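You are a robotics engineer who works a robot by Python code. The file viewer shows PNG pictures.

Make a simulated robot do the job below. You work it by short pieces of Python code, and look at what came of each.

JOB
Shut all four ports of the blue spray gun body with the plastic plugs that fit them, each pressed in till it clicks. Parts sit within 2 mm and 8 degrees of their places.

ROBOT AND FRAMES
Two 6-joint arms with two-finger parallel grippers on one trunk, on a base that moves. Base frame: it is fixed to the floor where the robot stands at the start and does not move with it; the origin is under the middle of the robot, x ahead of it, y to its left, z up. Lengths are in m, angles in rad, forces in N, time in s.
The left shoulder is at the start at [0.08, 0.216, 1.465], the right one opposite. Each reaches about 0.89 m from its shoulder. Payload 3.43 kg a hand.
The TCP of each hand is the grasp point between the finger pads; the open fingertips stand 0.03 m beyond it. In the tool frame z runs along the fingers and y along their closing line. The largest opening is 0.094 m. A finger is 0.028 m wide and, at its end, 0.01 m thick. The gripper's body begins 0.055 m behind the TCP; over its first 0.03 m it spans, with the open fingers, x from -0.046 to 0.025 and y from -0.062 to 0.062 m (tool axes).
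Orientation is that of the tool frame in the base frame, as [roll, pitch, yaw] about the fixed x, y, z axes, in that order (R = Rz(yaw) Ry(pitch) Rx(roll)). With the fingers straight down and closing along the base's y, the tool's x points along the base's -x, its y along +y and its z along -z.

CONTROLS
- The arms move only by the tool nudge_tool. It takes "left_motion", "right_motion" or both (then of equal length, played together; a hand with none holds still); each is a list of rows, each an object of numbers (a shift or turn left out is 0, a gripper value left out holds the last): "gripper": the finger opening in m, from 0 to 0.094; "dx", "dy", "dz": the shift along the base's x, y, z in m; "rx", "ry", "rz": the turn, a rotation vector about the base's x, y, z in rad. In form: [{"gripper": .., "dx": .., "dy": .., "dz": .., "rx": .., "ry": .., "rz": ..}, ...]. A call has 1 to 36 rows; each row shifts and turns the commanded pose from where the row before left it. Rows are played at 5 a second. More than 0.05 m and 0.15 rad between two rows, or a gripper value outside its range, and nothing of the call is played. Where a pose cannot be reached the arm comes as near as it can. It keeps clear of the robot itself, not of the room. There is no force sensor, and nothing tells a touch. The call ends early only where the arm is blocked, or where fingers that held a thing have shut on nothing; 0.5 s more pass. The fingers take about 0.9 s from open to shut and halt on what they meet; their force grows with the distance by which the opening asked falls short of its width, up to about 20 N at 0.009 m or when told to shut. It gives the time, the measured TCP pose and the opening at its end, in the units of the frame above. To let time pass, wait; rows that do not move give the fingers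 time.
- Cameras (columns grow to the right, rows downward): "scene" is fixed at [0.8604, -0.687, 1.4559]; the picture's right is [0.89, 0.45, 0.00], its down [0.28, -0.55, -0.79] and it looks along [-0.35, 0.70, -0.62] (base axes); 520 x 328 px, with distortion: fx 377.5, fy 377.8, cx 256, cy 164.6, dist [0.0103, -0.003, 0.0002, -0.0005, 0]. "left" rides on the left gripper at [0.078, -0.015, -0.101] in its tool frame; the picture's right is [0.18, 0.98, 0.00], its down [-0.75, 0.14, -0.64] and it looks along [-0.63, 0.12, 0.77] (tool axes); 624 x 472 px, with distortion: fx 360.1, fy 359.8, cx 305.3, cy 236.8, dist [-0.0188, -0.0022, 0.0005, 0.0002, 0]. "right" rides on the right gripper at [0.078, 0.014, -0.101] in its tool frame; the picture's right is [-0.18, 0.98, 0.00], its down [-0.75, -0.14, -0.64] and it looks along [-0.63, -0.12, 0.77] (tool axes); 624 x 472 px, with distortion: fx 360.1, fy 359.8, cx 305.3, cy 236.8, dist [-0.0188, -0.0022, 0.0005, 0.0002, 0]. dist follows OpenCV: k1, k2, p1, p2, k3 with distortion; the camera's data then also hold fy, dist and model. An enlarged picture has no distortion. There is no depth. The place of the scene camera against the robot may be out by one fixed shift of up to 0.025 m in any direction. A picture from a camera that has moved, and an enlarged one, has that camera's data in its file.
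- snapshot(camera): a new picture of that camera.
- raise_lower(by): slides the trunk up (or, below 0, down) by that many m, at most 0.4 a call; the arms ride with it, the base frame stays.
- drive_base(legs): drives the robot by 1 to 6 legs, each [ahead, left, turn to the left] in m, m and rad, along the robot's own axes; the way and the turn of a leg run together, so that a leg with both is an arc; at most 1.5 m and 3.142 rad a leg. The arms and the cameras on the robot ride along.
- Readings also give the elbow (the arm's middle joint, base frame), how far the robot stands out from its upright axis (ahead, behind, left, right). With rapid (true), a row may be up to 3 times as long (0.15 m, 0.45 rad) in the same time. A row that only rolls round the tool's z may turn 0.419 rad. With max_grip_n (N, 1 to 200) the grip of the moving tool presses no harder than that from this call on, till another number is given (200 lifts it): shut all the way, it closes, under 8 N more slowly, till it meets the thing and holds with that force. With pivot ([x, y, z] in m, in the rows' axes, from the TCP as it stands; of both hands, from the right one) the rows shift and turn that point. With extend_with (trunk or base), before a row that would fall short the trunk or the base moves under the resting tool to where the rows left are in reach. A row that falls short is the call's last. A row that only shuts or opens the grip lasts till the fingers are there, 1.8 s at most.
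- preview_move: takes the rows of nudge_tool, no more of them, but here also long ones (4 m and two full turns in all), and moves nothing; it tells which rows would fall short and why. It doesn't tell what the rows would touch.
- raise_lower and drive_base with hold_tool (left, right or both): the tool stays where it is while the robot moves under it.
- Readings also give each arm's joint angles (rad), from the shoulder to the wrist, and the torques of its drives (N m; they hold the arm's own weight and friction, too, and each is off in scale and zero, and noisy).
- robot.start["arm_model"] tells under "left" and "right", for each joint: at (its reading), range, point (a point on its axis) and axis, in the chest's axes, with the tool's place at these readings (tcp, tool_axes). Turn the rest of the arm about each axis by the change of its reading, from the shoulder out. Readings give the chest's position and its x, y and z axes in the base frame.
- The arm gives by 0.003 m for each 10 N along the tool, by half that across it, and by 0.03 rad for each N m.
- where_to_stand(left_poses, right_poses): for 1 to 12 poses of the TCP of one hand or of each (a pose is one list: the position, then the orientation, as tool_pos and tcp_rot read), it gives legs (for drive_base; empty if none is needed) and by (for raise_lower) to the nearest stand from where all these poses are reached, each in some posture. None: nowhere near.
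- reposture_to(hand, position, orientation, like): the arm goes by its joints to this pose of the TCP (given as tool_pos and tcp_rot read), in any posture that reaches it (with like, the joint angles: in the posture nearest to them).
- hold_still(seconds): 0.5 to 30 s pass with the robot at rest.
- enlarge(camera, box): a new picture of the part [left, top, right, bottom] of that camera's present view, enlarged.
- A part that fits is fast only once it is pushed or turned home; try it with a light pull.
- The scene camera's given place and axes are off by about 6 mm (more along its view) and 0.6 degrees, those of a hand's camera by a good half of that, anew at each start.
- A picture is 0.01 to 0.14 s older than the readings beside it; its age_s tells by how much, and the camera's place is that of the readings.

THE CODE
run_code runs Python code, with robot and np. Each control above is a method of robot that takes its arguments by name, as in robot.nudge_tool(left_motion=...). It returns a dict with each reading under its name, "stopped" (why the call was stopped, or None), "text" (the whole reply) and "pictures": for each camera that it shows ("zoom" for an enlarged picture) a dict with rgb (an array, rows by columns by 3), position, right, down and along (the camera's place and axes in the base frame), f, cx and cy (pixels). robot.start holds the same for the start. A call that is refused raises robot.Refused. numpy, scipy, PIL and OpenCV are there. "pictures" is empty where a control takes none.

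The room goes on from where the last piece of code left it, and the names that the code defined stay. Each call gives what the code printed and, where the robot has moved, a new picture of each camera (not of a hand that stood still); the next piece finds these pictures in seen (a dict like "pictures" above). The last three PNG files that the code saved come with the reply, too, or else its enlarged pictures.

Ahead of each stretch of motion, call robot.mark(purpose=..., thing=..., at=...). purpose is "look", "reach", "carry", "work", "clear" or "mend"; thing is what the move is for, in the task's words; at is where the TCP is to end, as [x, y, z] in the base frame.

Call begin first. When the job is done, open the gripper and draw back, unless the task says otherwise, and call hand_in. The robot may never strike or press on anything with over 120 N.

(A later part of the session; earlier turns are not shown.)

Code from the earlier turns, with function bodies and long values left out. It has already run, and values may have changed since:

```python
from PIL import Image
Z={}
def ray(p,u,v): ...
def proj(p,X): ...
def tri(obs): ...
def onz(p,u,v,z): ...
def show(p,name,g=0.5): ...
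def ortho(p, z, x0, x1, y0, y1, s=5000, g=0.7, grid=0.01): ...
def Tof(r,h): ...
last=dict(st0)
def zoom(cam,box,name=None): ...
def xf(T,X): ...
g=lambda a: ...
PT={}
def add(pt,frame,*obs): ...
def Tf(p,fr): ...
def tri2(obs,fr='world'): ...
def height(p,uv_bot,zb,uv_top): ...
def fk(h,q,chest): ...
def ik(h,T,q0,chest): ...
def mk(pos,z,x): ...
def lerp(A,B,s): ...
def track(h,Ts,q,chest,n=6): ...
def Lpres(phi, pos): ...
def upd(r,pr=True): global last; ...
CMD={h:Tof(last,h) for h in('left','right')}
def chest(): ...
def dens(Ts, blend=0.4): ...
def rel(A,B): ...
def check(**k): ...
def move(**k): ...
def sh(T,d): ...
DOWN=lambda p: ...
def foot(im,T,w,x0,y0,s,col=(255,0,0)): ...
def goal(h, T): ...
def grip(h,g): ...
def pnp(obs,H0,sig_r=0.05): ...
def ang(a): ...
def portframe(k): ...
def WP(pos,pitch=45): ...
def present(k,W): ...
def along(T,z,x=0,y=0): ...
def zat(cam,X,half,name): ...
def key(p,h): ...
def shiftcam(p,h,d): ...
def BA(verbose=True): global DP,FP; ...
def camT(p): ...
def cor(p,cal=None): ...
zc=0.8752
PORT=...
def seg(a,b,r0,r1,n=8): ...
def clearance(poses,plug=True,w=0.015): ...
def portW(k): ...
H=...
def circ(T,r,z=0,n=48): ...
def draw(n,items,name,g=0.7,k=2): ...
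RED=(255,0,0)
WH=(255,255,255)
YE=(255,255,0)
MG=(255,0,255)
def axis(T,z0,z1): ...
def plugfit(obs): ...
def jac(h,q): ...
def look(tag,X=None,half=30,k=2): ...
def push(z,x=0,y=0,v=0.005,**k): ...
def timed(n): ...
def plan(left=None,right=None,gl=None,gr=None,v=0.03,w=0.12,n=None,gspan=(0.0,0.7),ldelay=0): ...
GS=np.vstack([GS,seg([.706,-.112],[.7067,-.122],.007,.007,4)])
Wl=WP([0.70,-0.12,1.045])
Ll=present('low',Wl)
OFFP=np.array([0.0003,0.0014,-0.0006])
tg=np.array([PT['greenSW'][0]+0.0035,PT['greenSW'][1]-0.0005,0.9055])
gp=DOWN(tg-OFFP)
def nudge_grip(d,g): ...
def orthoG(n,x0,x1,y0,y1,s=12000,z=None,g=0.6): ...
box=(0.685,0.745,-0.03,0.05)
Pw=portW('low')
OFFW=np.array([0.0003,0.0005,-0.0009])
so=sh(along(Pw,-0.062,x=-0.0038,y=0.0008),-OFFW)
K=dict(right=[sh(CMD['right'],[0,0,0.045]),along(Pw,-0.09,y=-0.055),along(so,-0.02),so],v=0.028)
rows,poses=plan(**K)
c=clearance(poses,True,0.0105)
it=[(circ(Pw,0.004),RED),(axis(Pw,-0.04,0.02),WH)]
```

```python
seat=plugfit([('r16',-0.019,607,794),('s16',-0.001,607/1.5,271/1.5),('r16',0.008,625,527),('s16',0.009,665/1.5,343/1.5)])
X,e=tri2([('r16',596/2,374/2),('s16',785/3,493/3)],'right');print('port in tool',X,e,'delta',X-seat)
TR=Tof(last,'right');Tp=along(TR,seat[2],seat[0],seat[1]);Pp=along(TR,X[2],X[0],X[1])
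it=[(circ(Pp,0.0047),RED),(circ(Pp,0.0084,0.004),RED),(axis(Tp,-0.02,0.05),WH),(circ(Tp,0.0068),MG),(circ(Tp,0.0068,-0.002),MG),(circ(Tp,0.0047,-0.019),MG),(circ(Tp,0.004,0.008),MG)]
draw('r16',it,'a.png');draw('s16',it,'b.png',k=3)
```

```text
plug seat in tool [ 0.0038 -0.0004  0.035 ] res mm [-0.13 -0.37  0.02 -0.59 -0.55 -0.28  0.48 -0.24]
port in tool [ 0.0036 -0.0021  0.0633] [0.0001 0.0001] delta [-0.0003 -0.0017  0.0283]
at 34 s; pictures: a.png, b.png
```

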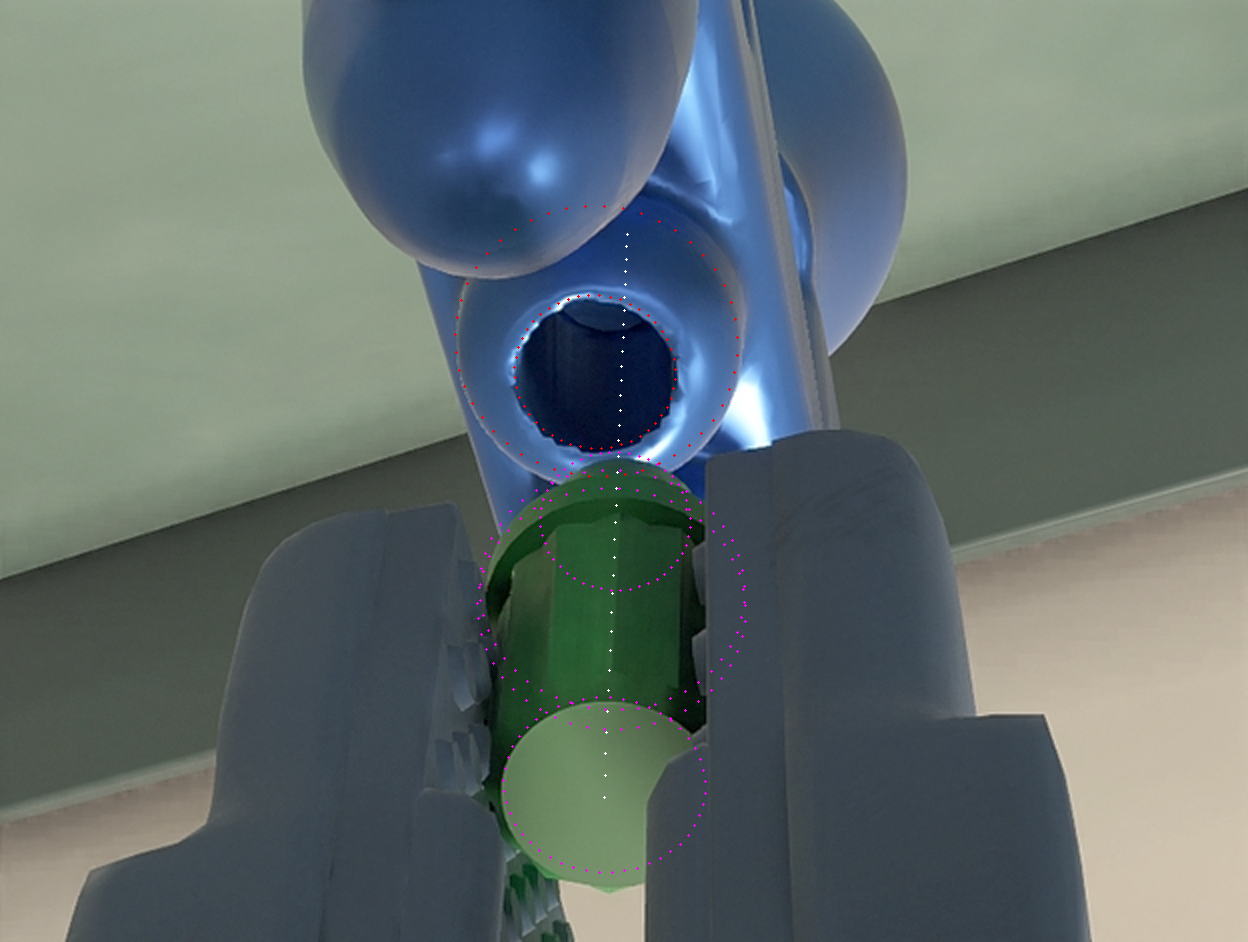

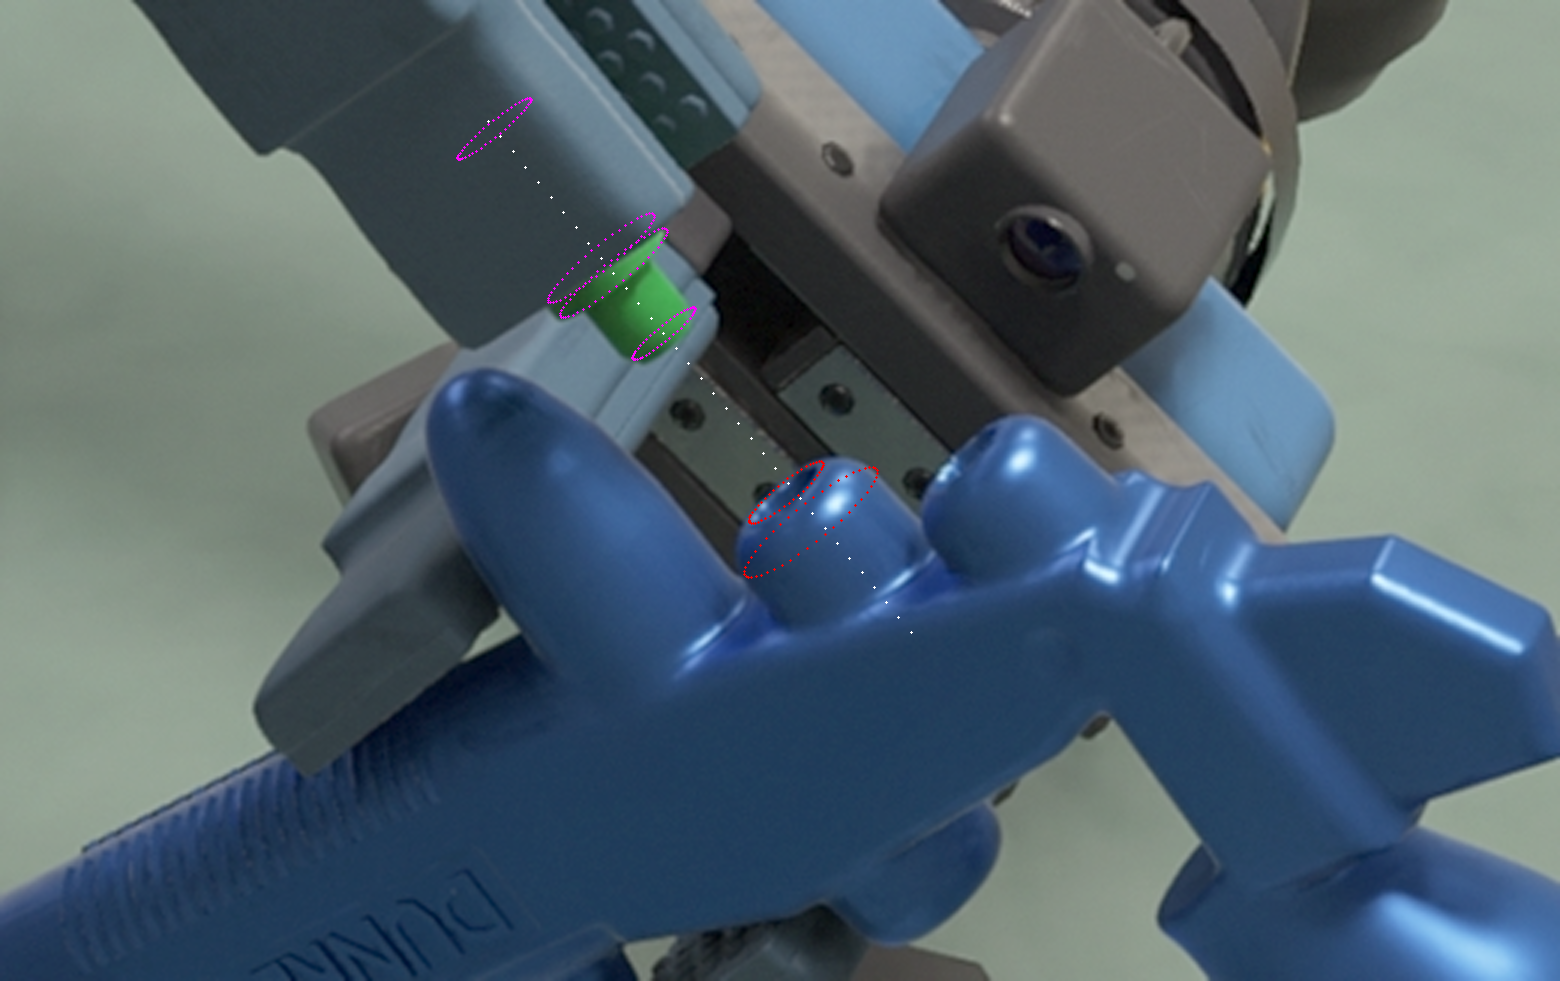

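```python
C0=CMD['right'].copy();AX=TR[:3,:3].copy()
r=push(0.016,-0.0002,-0.0018)
zoom('right',[240,90,350,200],'r17');zat('scene',Pw[:3,3],42,'s17')
TR=Tof(last,'right');Tp=along(TR,seat[2],seat[0],seat[1])
it=[(axis(Tp,-0.02,0.03),WH)]
draw('r17',it,'a.png');draw('s17',it,'b.png',k=3)
```

```text
t 35.5 stopped None
  left [0.6802, -0.1031, 1.001] [-1.594, 0.919, 3.124] w 0.042 q [-0.178, 0.218, 0.0, 1.103, 1.6, -1.393, -1.169] tau [-0.8, 15.38, -0.83, 8.23, 1.88, -0.6, -0.33]
  right [0.6694, -0.1216, 1.0808] [3.132, 0.812, 3.129] w 0.0105 q [-0.499, -0.143, 0.0, 2.215, -0.365, -1.34, 0.454] tau [-1.81, 5.25, 0.45, 5.29, -0.42, 1.35, 0.15]
  off left [ 1.   1.2 -1.2] [0.001 0.006 0.001]
  off right [ 0.8  0.5 -0.1] [ 0.003  0.001 -0.005]
at 35 s; pictures: scene, right, a.png, b.png
```

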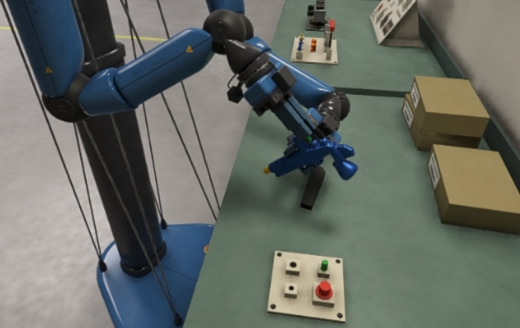

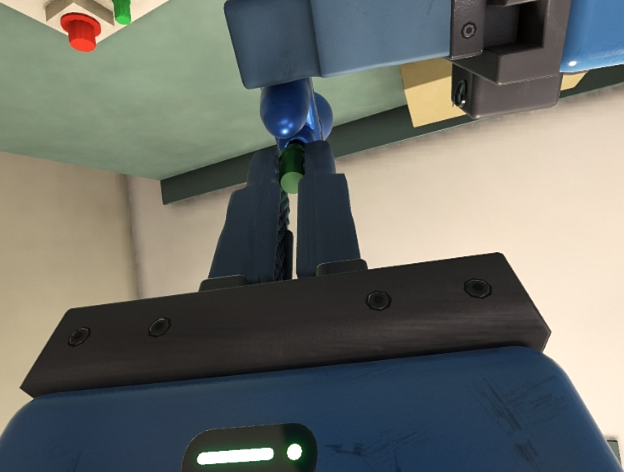

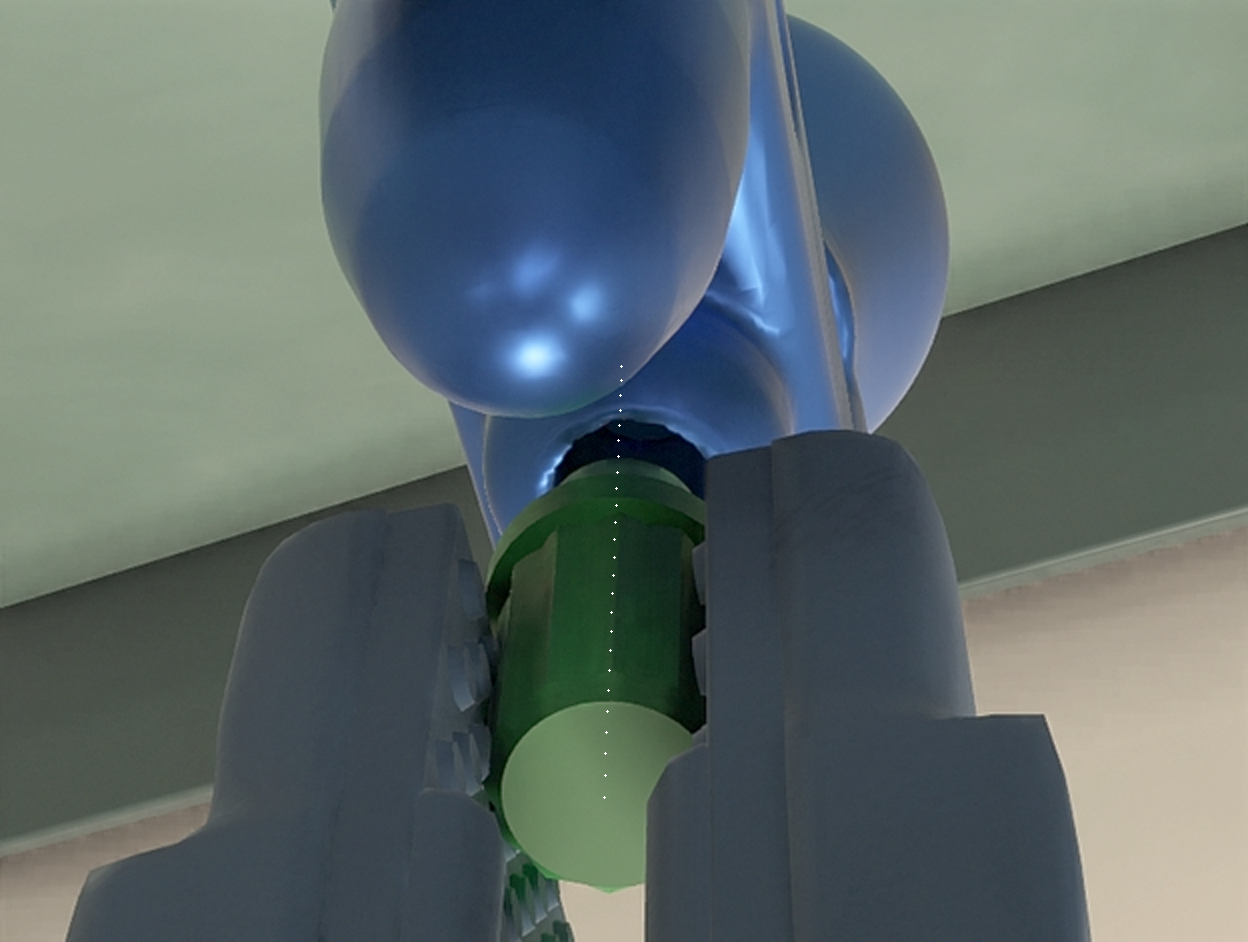

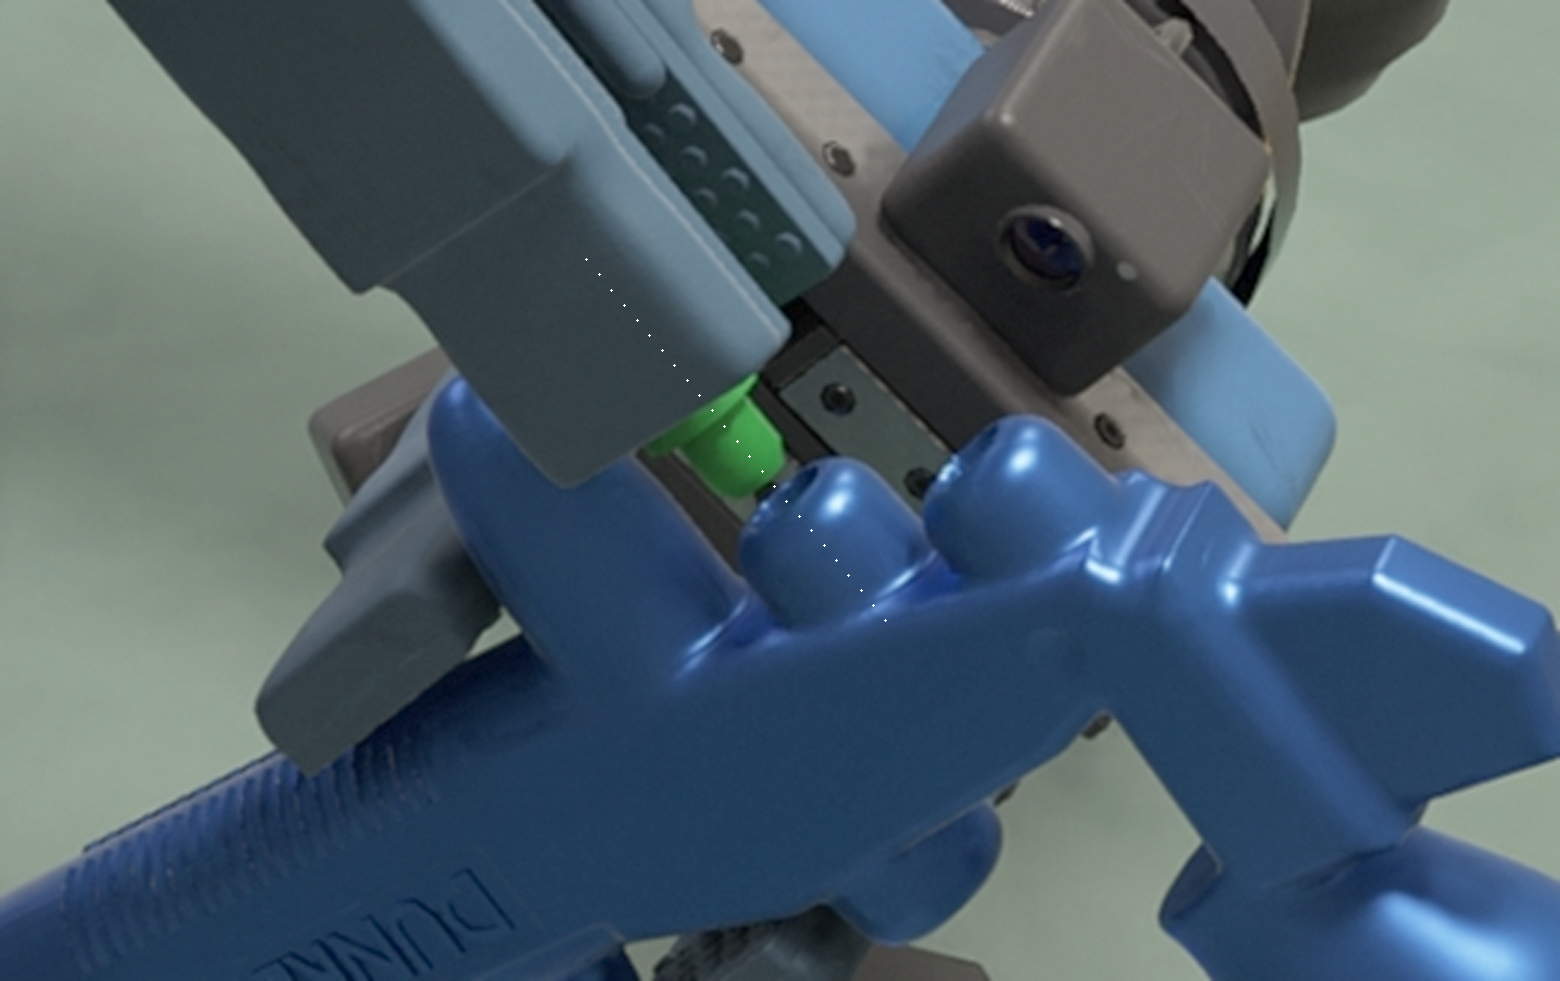

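```python
robot.mark(purpose='work',thing='press the first green plug into its port',at=[float(x) for x in along(TR,0.014)[:3,3]])
r=push(0.034,-0.0004,-0.0015,v=0.003)
def look2(tag):
    zoom('right',[220,70,370,215],'r'+tag);zat('scene',Pw[:3,3],42,'s'+tag);zoom('left',[210,225,320,305],'l'+tag)
    draw('r'+tag,[],'a.png',k=1);draw('s'+tag,[],'b.png',k=2);draw('l'+tag,[],'c.png',k=1)
    Image.fromarray(np.hstack([np.array(Image.open('a.png')),np.array(Image.open('c.png'))])).save('a.png')
    import os;os.remove('c.png')
    print('right TCP in left tool',(np.linalg.inv(Tof(last,'left'))@Tof(last,'right'))[:3,3])
look2('18')
```

```text
t 37.4 stopped None
  left [0.6824, -0.1025, 1.0] [-1.598, 0.909, 3.122] w 0.0422 q [-0.176, 0.225, 0.0, 1.089, 1.6, -1.391, -1.168] tau [-2.49, 15.5, -0.73, 10.44, 2.68, -2.35, -0.84]
  right [0.679, -0.1208, 1.071] [3.133, 0.815, 3.13] w 0.0105 q [-0.483, -0.129, 0.0, 2.168, -0.356, -1.3, 0.452] tau [1.5, 5.4, 0.54, 2.81, -0.3, 0.89, 0.08]
  off left [ 3.2  1.8 -2.2] [0.004 0.016 0.002]
  off right [-2.8  1.   2.3] [ 0.002 -0.002 -0.005]
right TCP in left tool [-0.0541 -0.0465  0.0171]
at 37 s; pictures: scene, right, b.png, a.png
```

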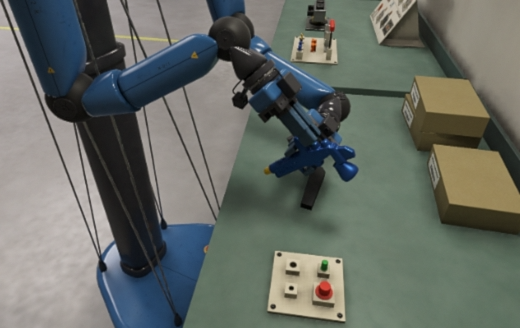

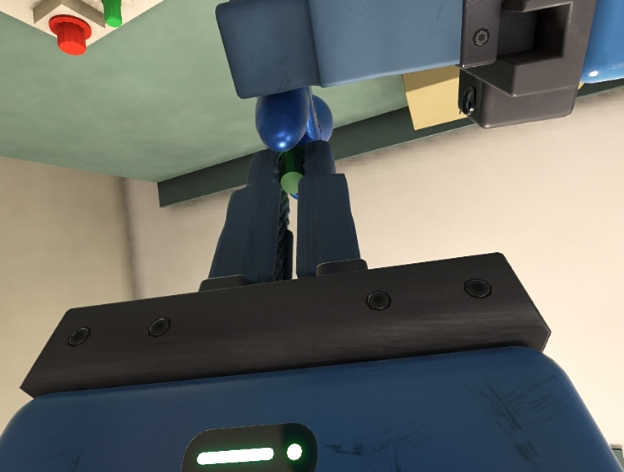

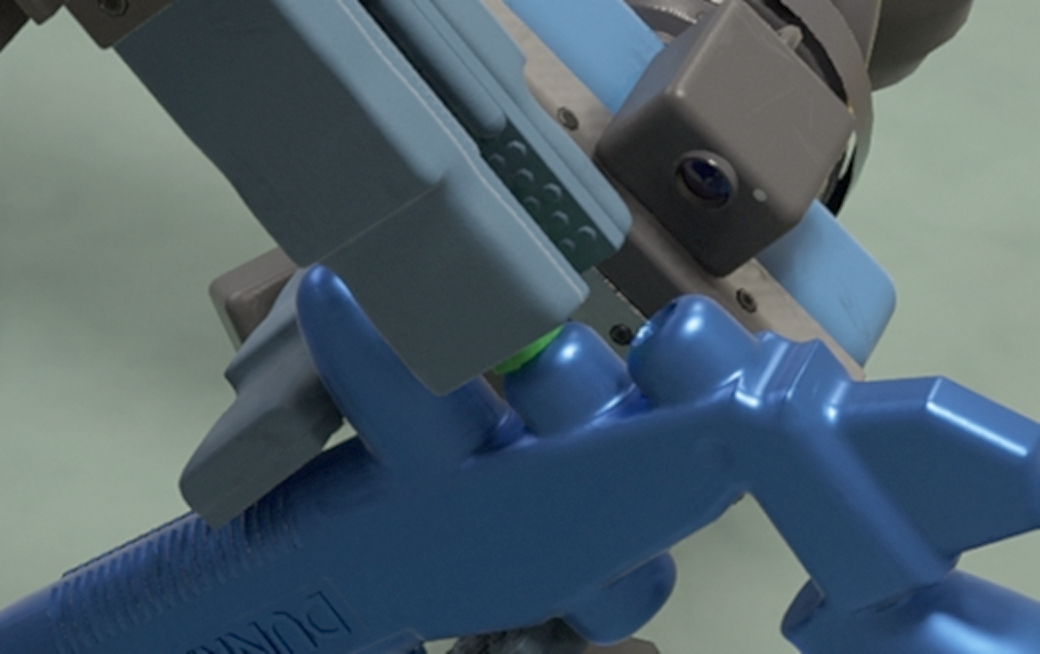

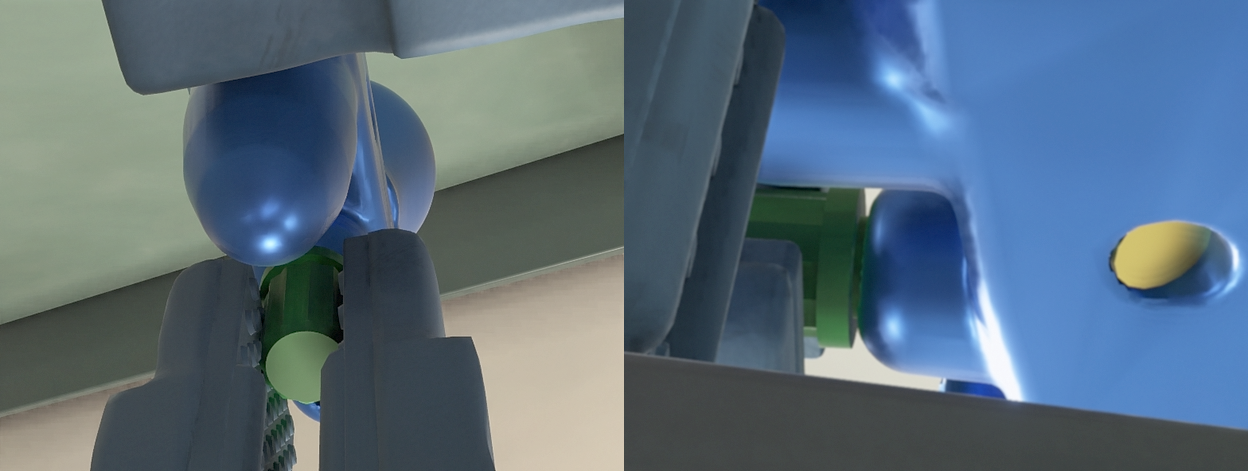

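```python
robot.mark(purpose='work',thing='light pull on the first green plug',at=[float(x) for x in along(TR,0.009)[:3,3]])
r=push(0.0247,-0.0004,-0.0015,v=0.004)
look2('19')
```

```text
t 38.3 stopped None
  left [0.681, -0.1031, 1.0017] [-1.589, 0.927, 3.12] w 0.042 q [-0.178, 0.222, 0.0, 1.096, 1.604, -1.4, -1.182] tau [-0.06, 14.88, -0.59, 7.89, 1.64, 0.05, -0.36]
  right [0.6761, -0.1207, 1.0746] [3.136, 0.817, 3.131] w 0.0105 q [-0.49, -0.134, 0.0, 2.182, -0.363, -1.311, 0.454] tau [-1.92, 4.62, 0.52, 7.02, -0.42, 0.89, 0.22]
  off left [ 1.8  1.2 -0.5] [-0.002 -0.002 -0.007]
  off right [ 1.   1.1 -0.5] [ 0.    -0.004 -0.006]
right TCP in left tool [-0.0556 -0.0477  0.0168]
at 38 s; pictures: scene, right, b.png, a.png
```

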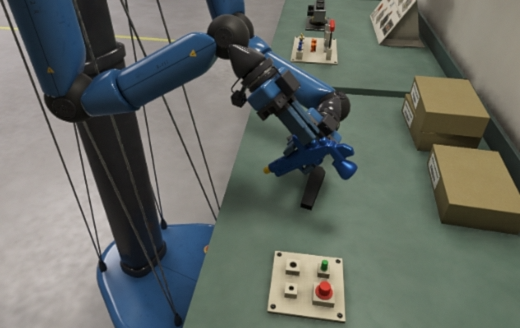

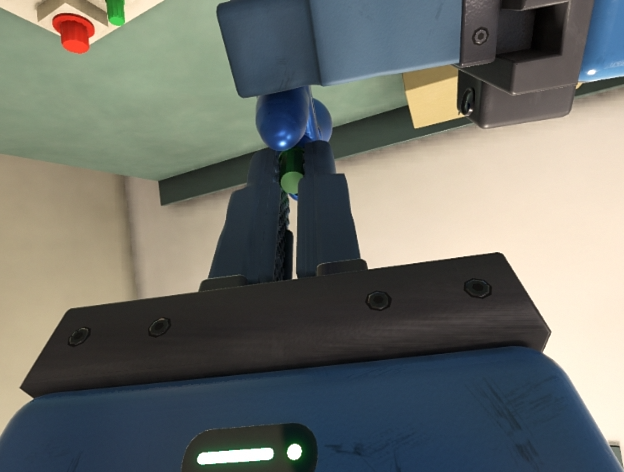

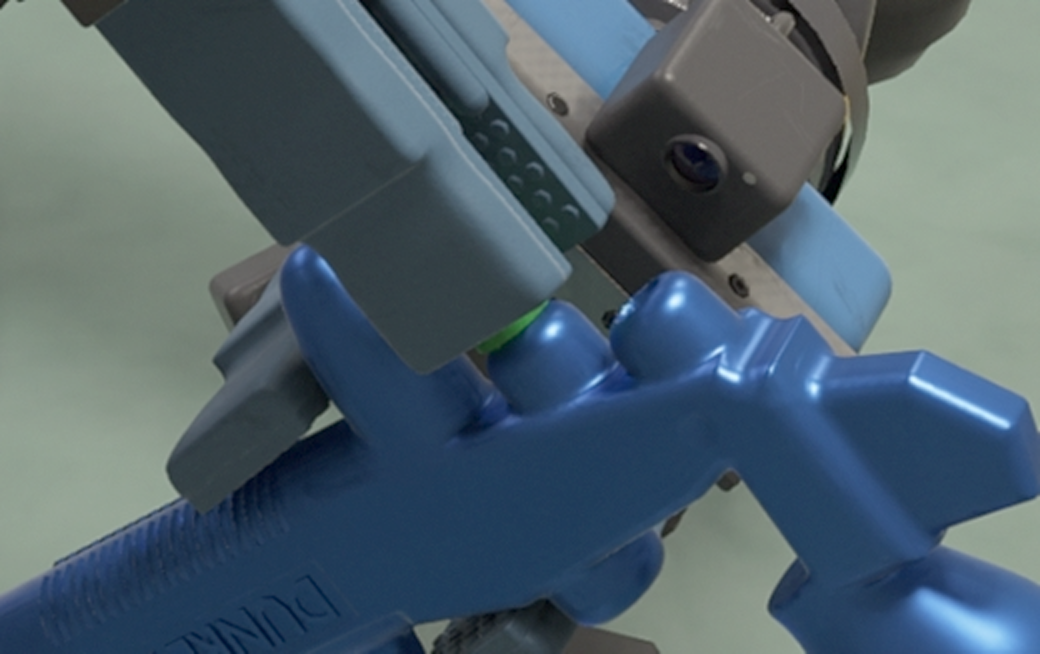

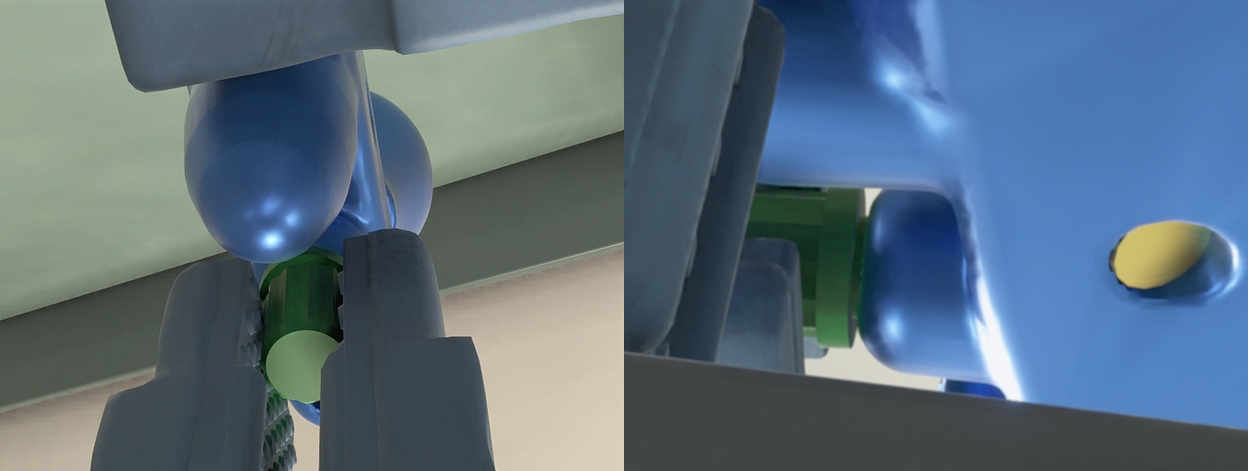

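```python
robot.mark(purpose='clear',thing='first green plastic plug',at=[float(x) for x in along(CMD['right'],-0.04)[:3,3]])
r=grip('right',0.026)
GS=np.vstack([GS,seg([.715,.0115],[.726,.0115],.0055,.0055,4)])
OFFP=np.array([0.0007,0.0006,-0.001])
tg=np.array([PT['greenNE'][0]+0.0035,PT['greenNE'][1]-0.0003,0.9055]);gp=DOWN(tg-OFFP)
K=dict(right=[along(CMD['right'],-0.05),sh(along(CMD['right'],-0.05),[0.012,-0.06,-0.005]),sh(gp,[0,0,0.06]),gp])
rows,poses=plan(**K);c=clearance(poses,False,0.026);print(c);assert c[1:].min()>7
robot.mark(purpose='reach',thing='second green plastic plug',at=[float(x) for x in tg])
r=move(**K)
zoom('right',[220,70,370,215],'r20');zoom('left',[210,225,320,305],'l20')
print('plug top in tool',xf(np.linalg.inv(Tof(last,'right')),PT['greenNE']))
draw('r20',[(PT['greenNE'],RED),(axis(Tof(last,'right'),0,0.04),MG)],'a.png');draw('l20',[],'b.png',k=1)
```

```text
t 39.2 stopped None
  left [0.6813, -0.1028, 1.0008] [-1.591, 0.924, 3.123] w 0.042 q [-0.176, 0.222, 0.0, 1.094, 1.604, -1.398, -1.182] tau [-1.13, 15.7, -0.29, 8.31, 1.92, -0.62, -0.33]
  right [0.6748, -0.1211, 1.0739] [3.134, 0.817, 3.131] w 0.0258 q [-0.49, -0.136, 0.0, 2.185, -0.363, -1.312, 0.454] tau [0.13, 5.32, 0.57, 5.66, -0.21, 1.14, 0.05]
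[ 8. 21. 28. 32. 39. 43. 36. 39. 38. 48. 50. 56. 62.]
t 42.2 stopped None
  left [0.6811, -0.1029, 1.0009] [-1.591, 0.924, 3.123] w 0.042 q [-0.176, 0.222, 0.0, 1.094, 1.604, -1.398, -1.182] tau [-1.11, 15.35, -0.44, 7.86, 1.89, -0.64, -0.35]
  right [0.7879, -0.25, 0.9048] [3.14, -0.002, 3.139] w 0.0258 q [-0.012, 0.482, 0.0, 1.045, 0.002, -1.531, 0.014] tau [-1.37, 14.36, 0.18, 5.22, 0.0, -0.06, 0.11]
  off left [ 1.9  1.4 -1.3] [-0.     0.001 -0.002]
  off right [-1.4  1.2 -1.7] [ 0.002  0.002 -0.003]
plug top in tool [ 0.0014 -0.0003  0.0146]
at 42 s; pictures: scene, right, a.png, b.png
```

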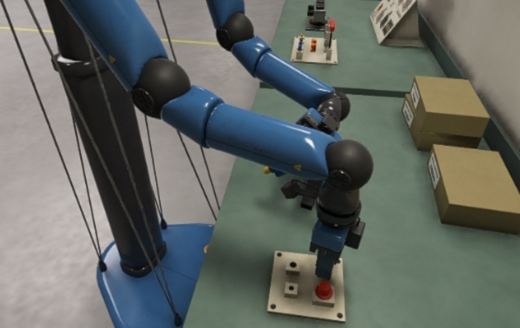

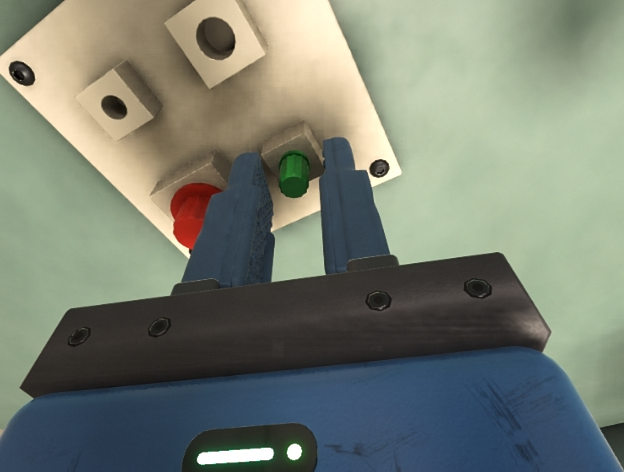

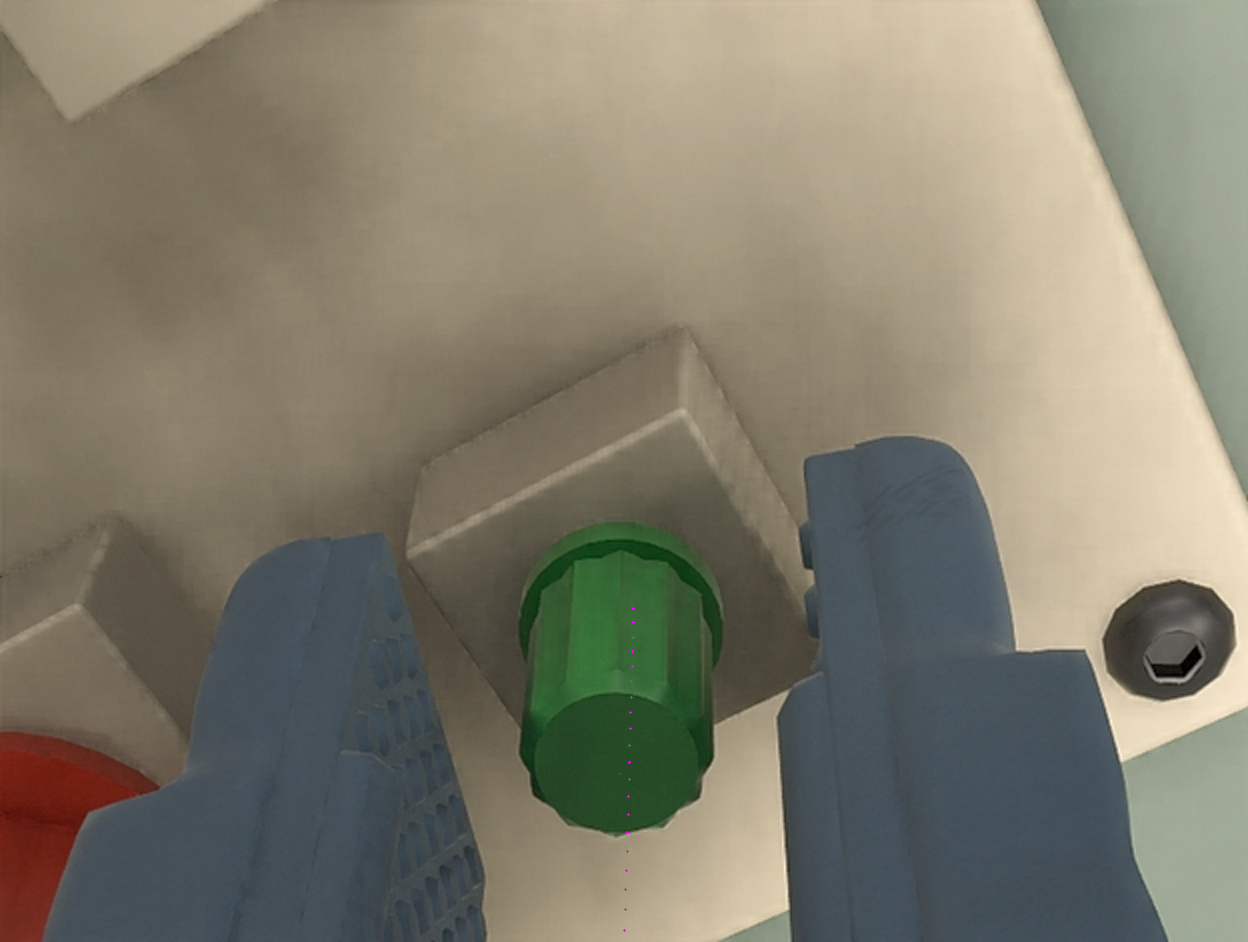

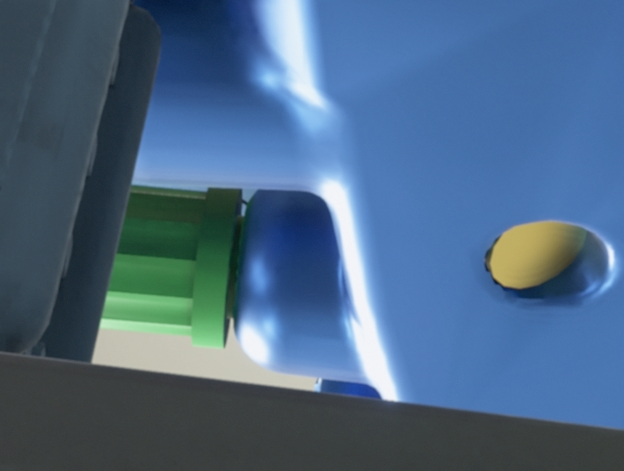

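```python
r=nudge_grip([0.0012,0.0,0.0005],0.0)
assert 0.009<last['right_gripper_width']<0.012
Pw=portW('up');print(Pw);assert np.linalg.norm(Pw[:3,3]-Wl[:3,3])<0.03
OFFW=np.array([0.0003,0.001,-0.0003])
so=sh(along(Pw,-0.058,x=-0.003,y=0.0005),-OFFW)
K=dict(right=[sh(CMD['right'],[0,0,0.045]),along(Pw,-0.09,y=-0.065),along(so,-0.022),so],v=0.028)
rows,poses=plan(**K);c=clearance(poses,True,0.0105);print(c);assert c.min()>5
robot.mark(purpose='carry',thing='second green plug to the upper rear port',at=[float(x) for x in along(so,0.023)[:3,3]])
r=move(**K)
zoom('right',[240,90,350,200],'r21');zat('scene',Pw[:3,3],42,'s21')
it=[(circ(Pw,0.0047),RED),(axis(Pw,-0.04,0.02),WH)]
draw('r21',it,'a.png');draw('s21',it,'b.png',k=3)
print(np.linalg.inv(Tof(last,'right'))@Pw)
```

```text
t 42.9 stopped None
  left [0.6814, -0.1029, 1.0008] [-1.591, 0.924, 3.123] w 0.042 q [-0.176, 0.222, 0.0, 1.094, 1.604, -1.398, -1.182] tau [-0.9, 15.4, -0.63, 8.13, 1.88, -0.59, -0.33]
  right [0.7907, -0.2501, 0.906] [3.14, -0.002, 3.139] w 0.0105 q [-0.01, 0.489, 0.0, 1.035, 0.002, -1.527, 0.012] tau [-0.69, 14.09, 0.17, 5.21, 0.0, 0.05, 0.14]
[[-0.684   0.0036  0.7295  0.7186]
 [ 0.0036  1.     -0.0016 -0.1203]
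 [-0.7295  0.0015 -0.684   1.0559]
 [ 0.      0.      0.      1.    ]]
[56. 50. 47. 39. 36. 34. 40. 53. 50. 44. 35. 16. 13.  6.]
t 46.3 stopped None
  left [0.6811, -0.1031, 1.001] [-1.589, 0.926, 3.123] w 0.042 q [-0.178, 0.222, 0.0, 1.096, 1.604, -1.398, -1.182] tau [-1.04, 15.61, -0.83, 8.26, 1.89, -0.63, -0.35]
  right [0.6785, -0.1203, 1.0978] [3.137, 0.816, 3.13] w 0.0105 q [-0.492, -0.099, 0.0, 2.227, -0.36, -1.388, 0.428] tau [-0.88, 5.38, 0.33, 5.7, -0.31, 1.37, 0.14]
  off left [ 1.9  1.2 -1.2] [-0.002 -0.001 -0.004]
  off right [ 0.5  0.4 -0.2] [ 0.002  0.002 -0.005]
[[ 1.      0.0044 -0.0016  0.0031]
 [-0.0044  1.      0.0023  0.0002]
 [ 0.0016 -0.0023  1.      0.0579]
 [ 0.      0.      0.      1.    ]]
at 46 s; pictures: scene, right, a.png, b.png
```

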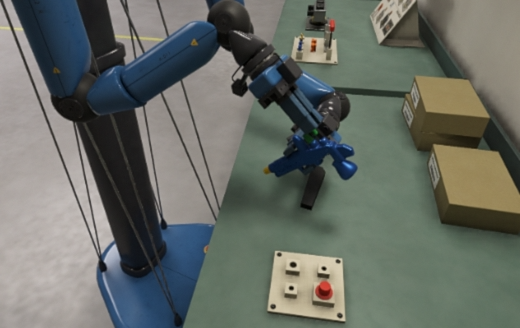

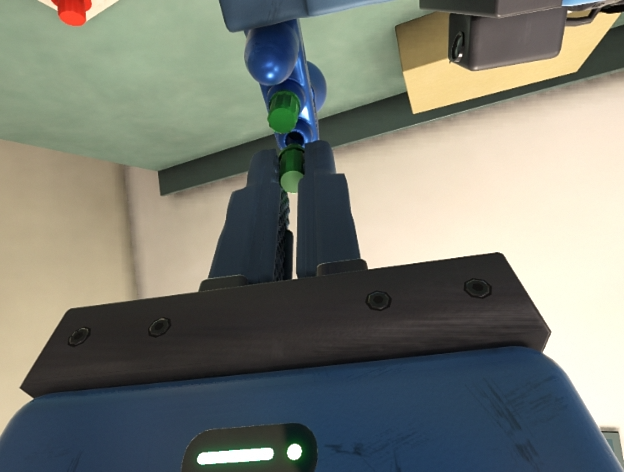

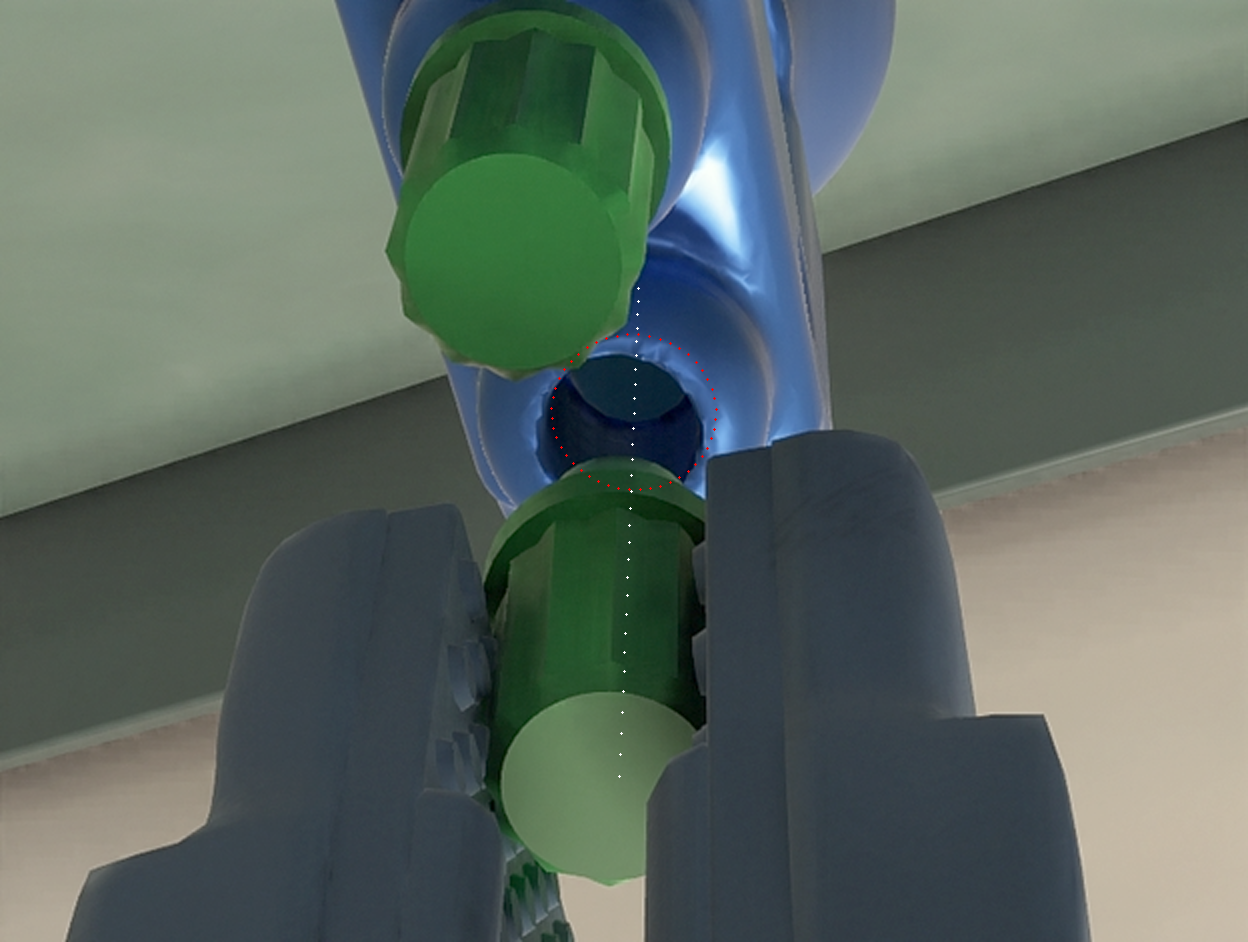

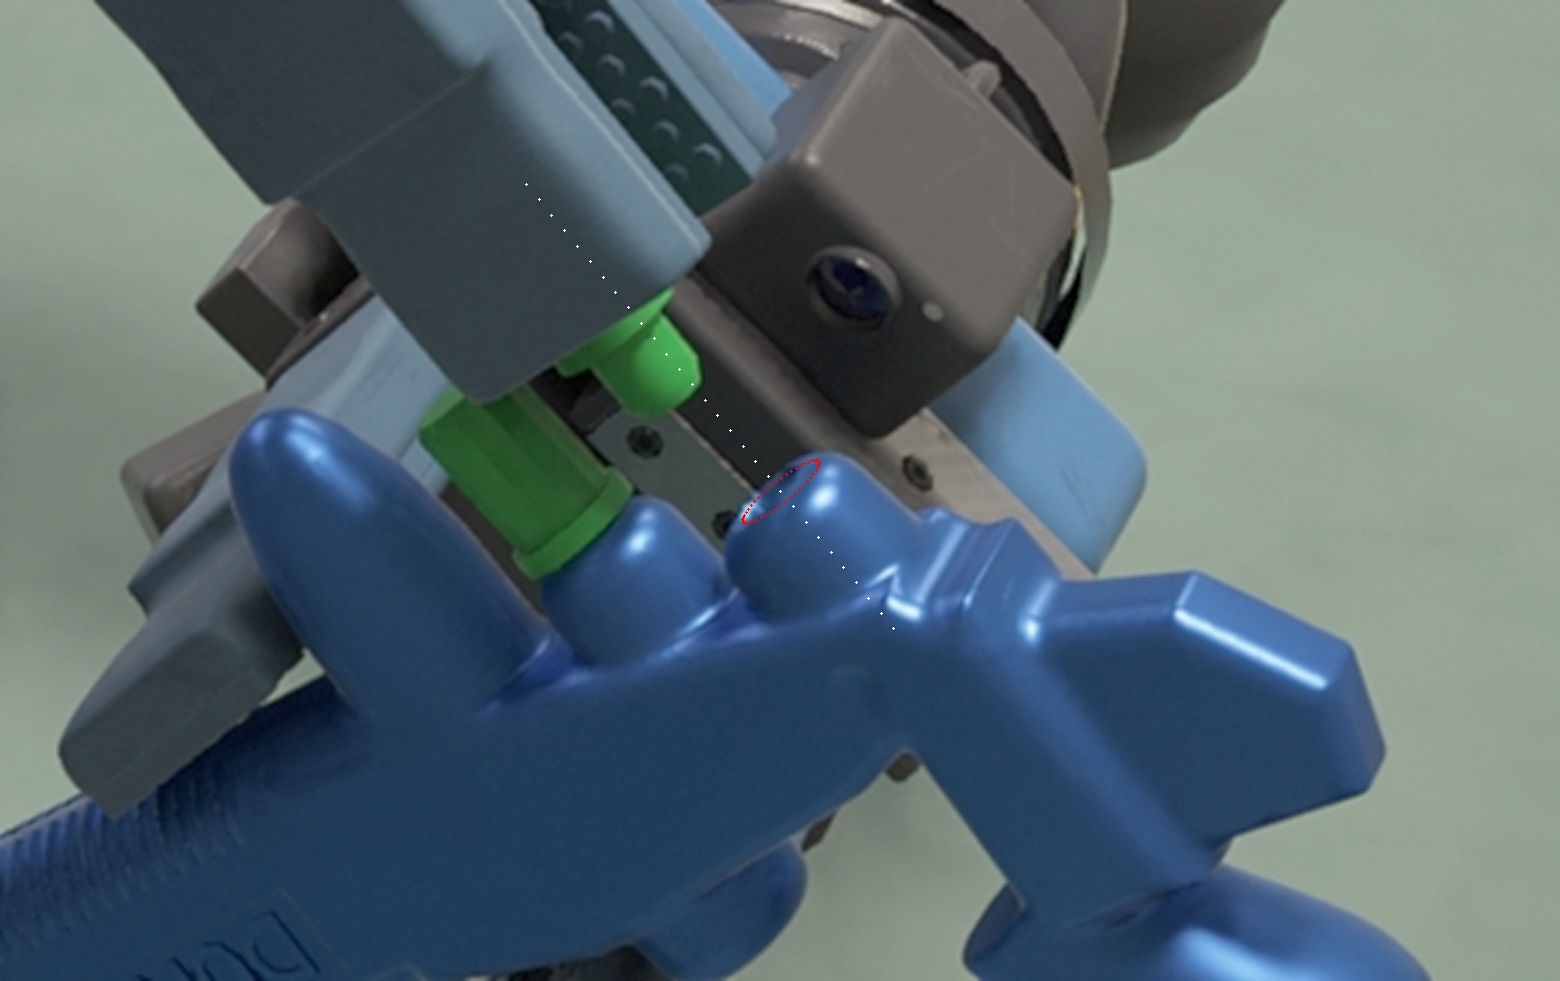

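```python
seat=plugfit([('r21',-0.019,607,784),('s21',-0.001,615/1.5,328/1.5),('r21',0.008,621,525),('s21',0.009,678/1.5,398/1.5)])
X,e=tri2([('r21',621/2,431/2),('s21',781/3,490/3)],'right');print('port in tool',X,e,'delta',X-seat)
A1,e1=tri2([('r21',513/2,260/2),('s21',462/3,400/3)],'right');B1,e2=tri2([('r21',536/2,140/2),('s21',569/3,513/3)],'right');print(A1,B1,e1,e2,B1-A1)
TR=Tof(last,'right');Tp=along(TR,seat[2],seat[0],seat[1]);Pp=along(TR,X[2],X[0],X[1]);P1=along(TR,B1[2],B1[0],B1[1])
it=[(circ(Pp,0.0047),RED),(circ(Pp,0.0084,0.004),RED),(axis(Tp,-0.02,0.05),WH),(circ(Tp,0.0068),MG),(circ(Tp,0.0047,-0.019),MG),(circ(Tp,0.004,0.008),MG),(circ(P1,0.0068),YE),(circ(P1,0.0055,-0.016),YE)]
draw('r21',it,'a.png');draw('s21',it,'b.png',k=3)
```

```text
plug seat in tool [ 0.0043 -0.0006  0.0352] res mm [-0.4  -0.33  0.35 -0.95 -0.6  -0.64  0.39 -0.25]
port in tool [ 0.0023 -0.0007  0.0576] [0. 0.] delta [-0.002  -0.0001  0.0224]
[ 0.0235 -0.0015  0.0323] [ 0.023  -0.0009  0.0482] [0.0006 0.0006] [0.0004 0.0004] [-0.0005  0.0006  0.016 ]
at 46 s; pictures: a.png, b.png
```

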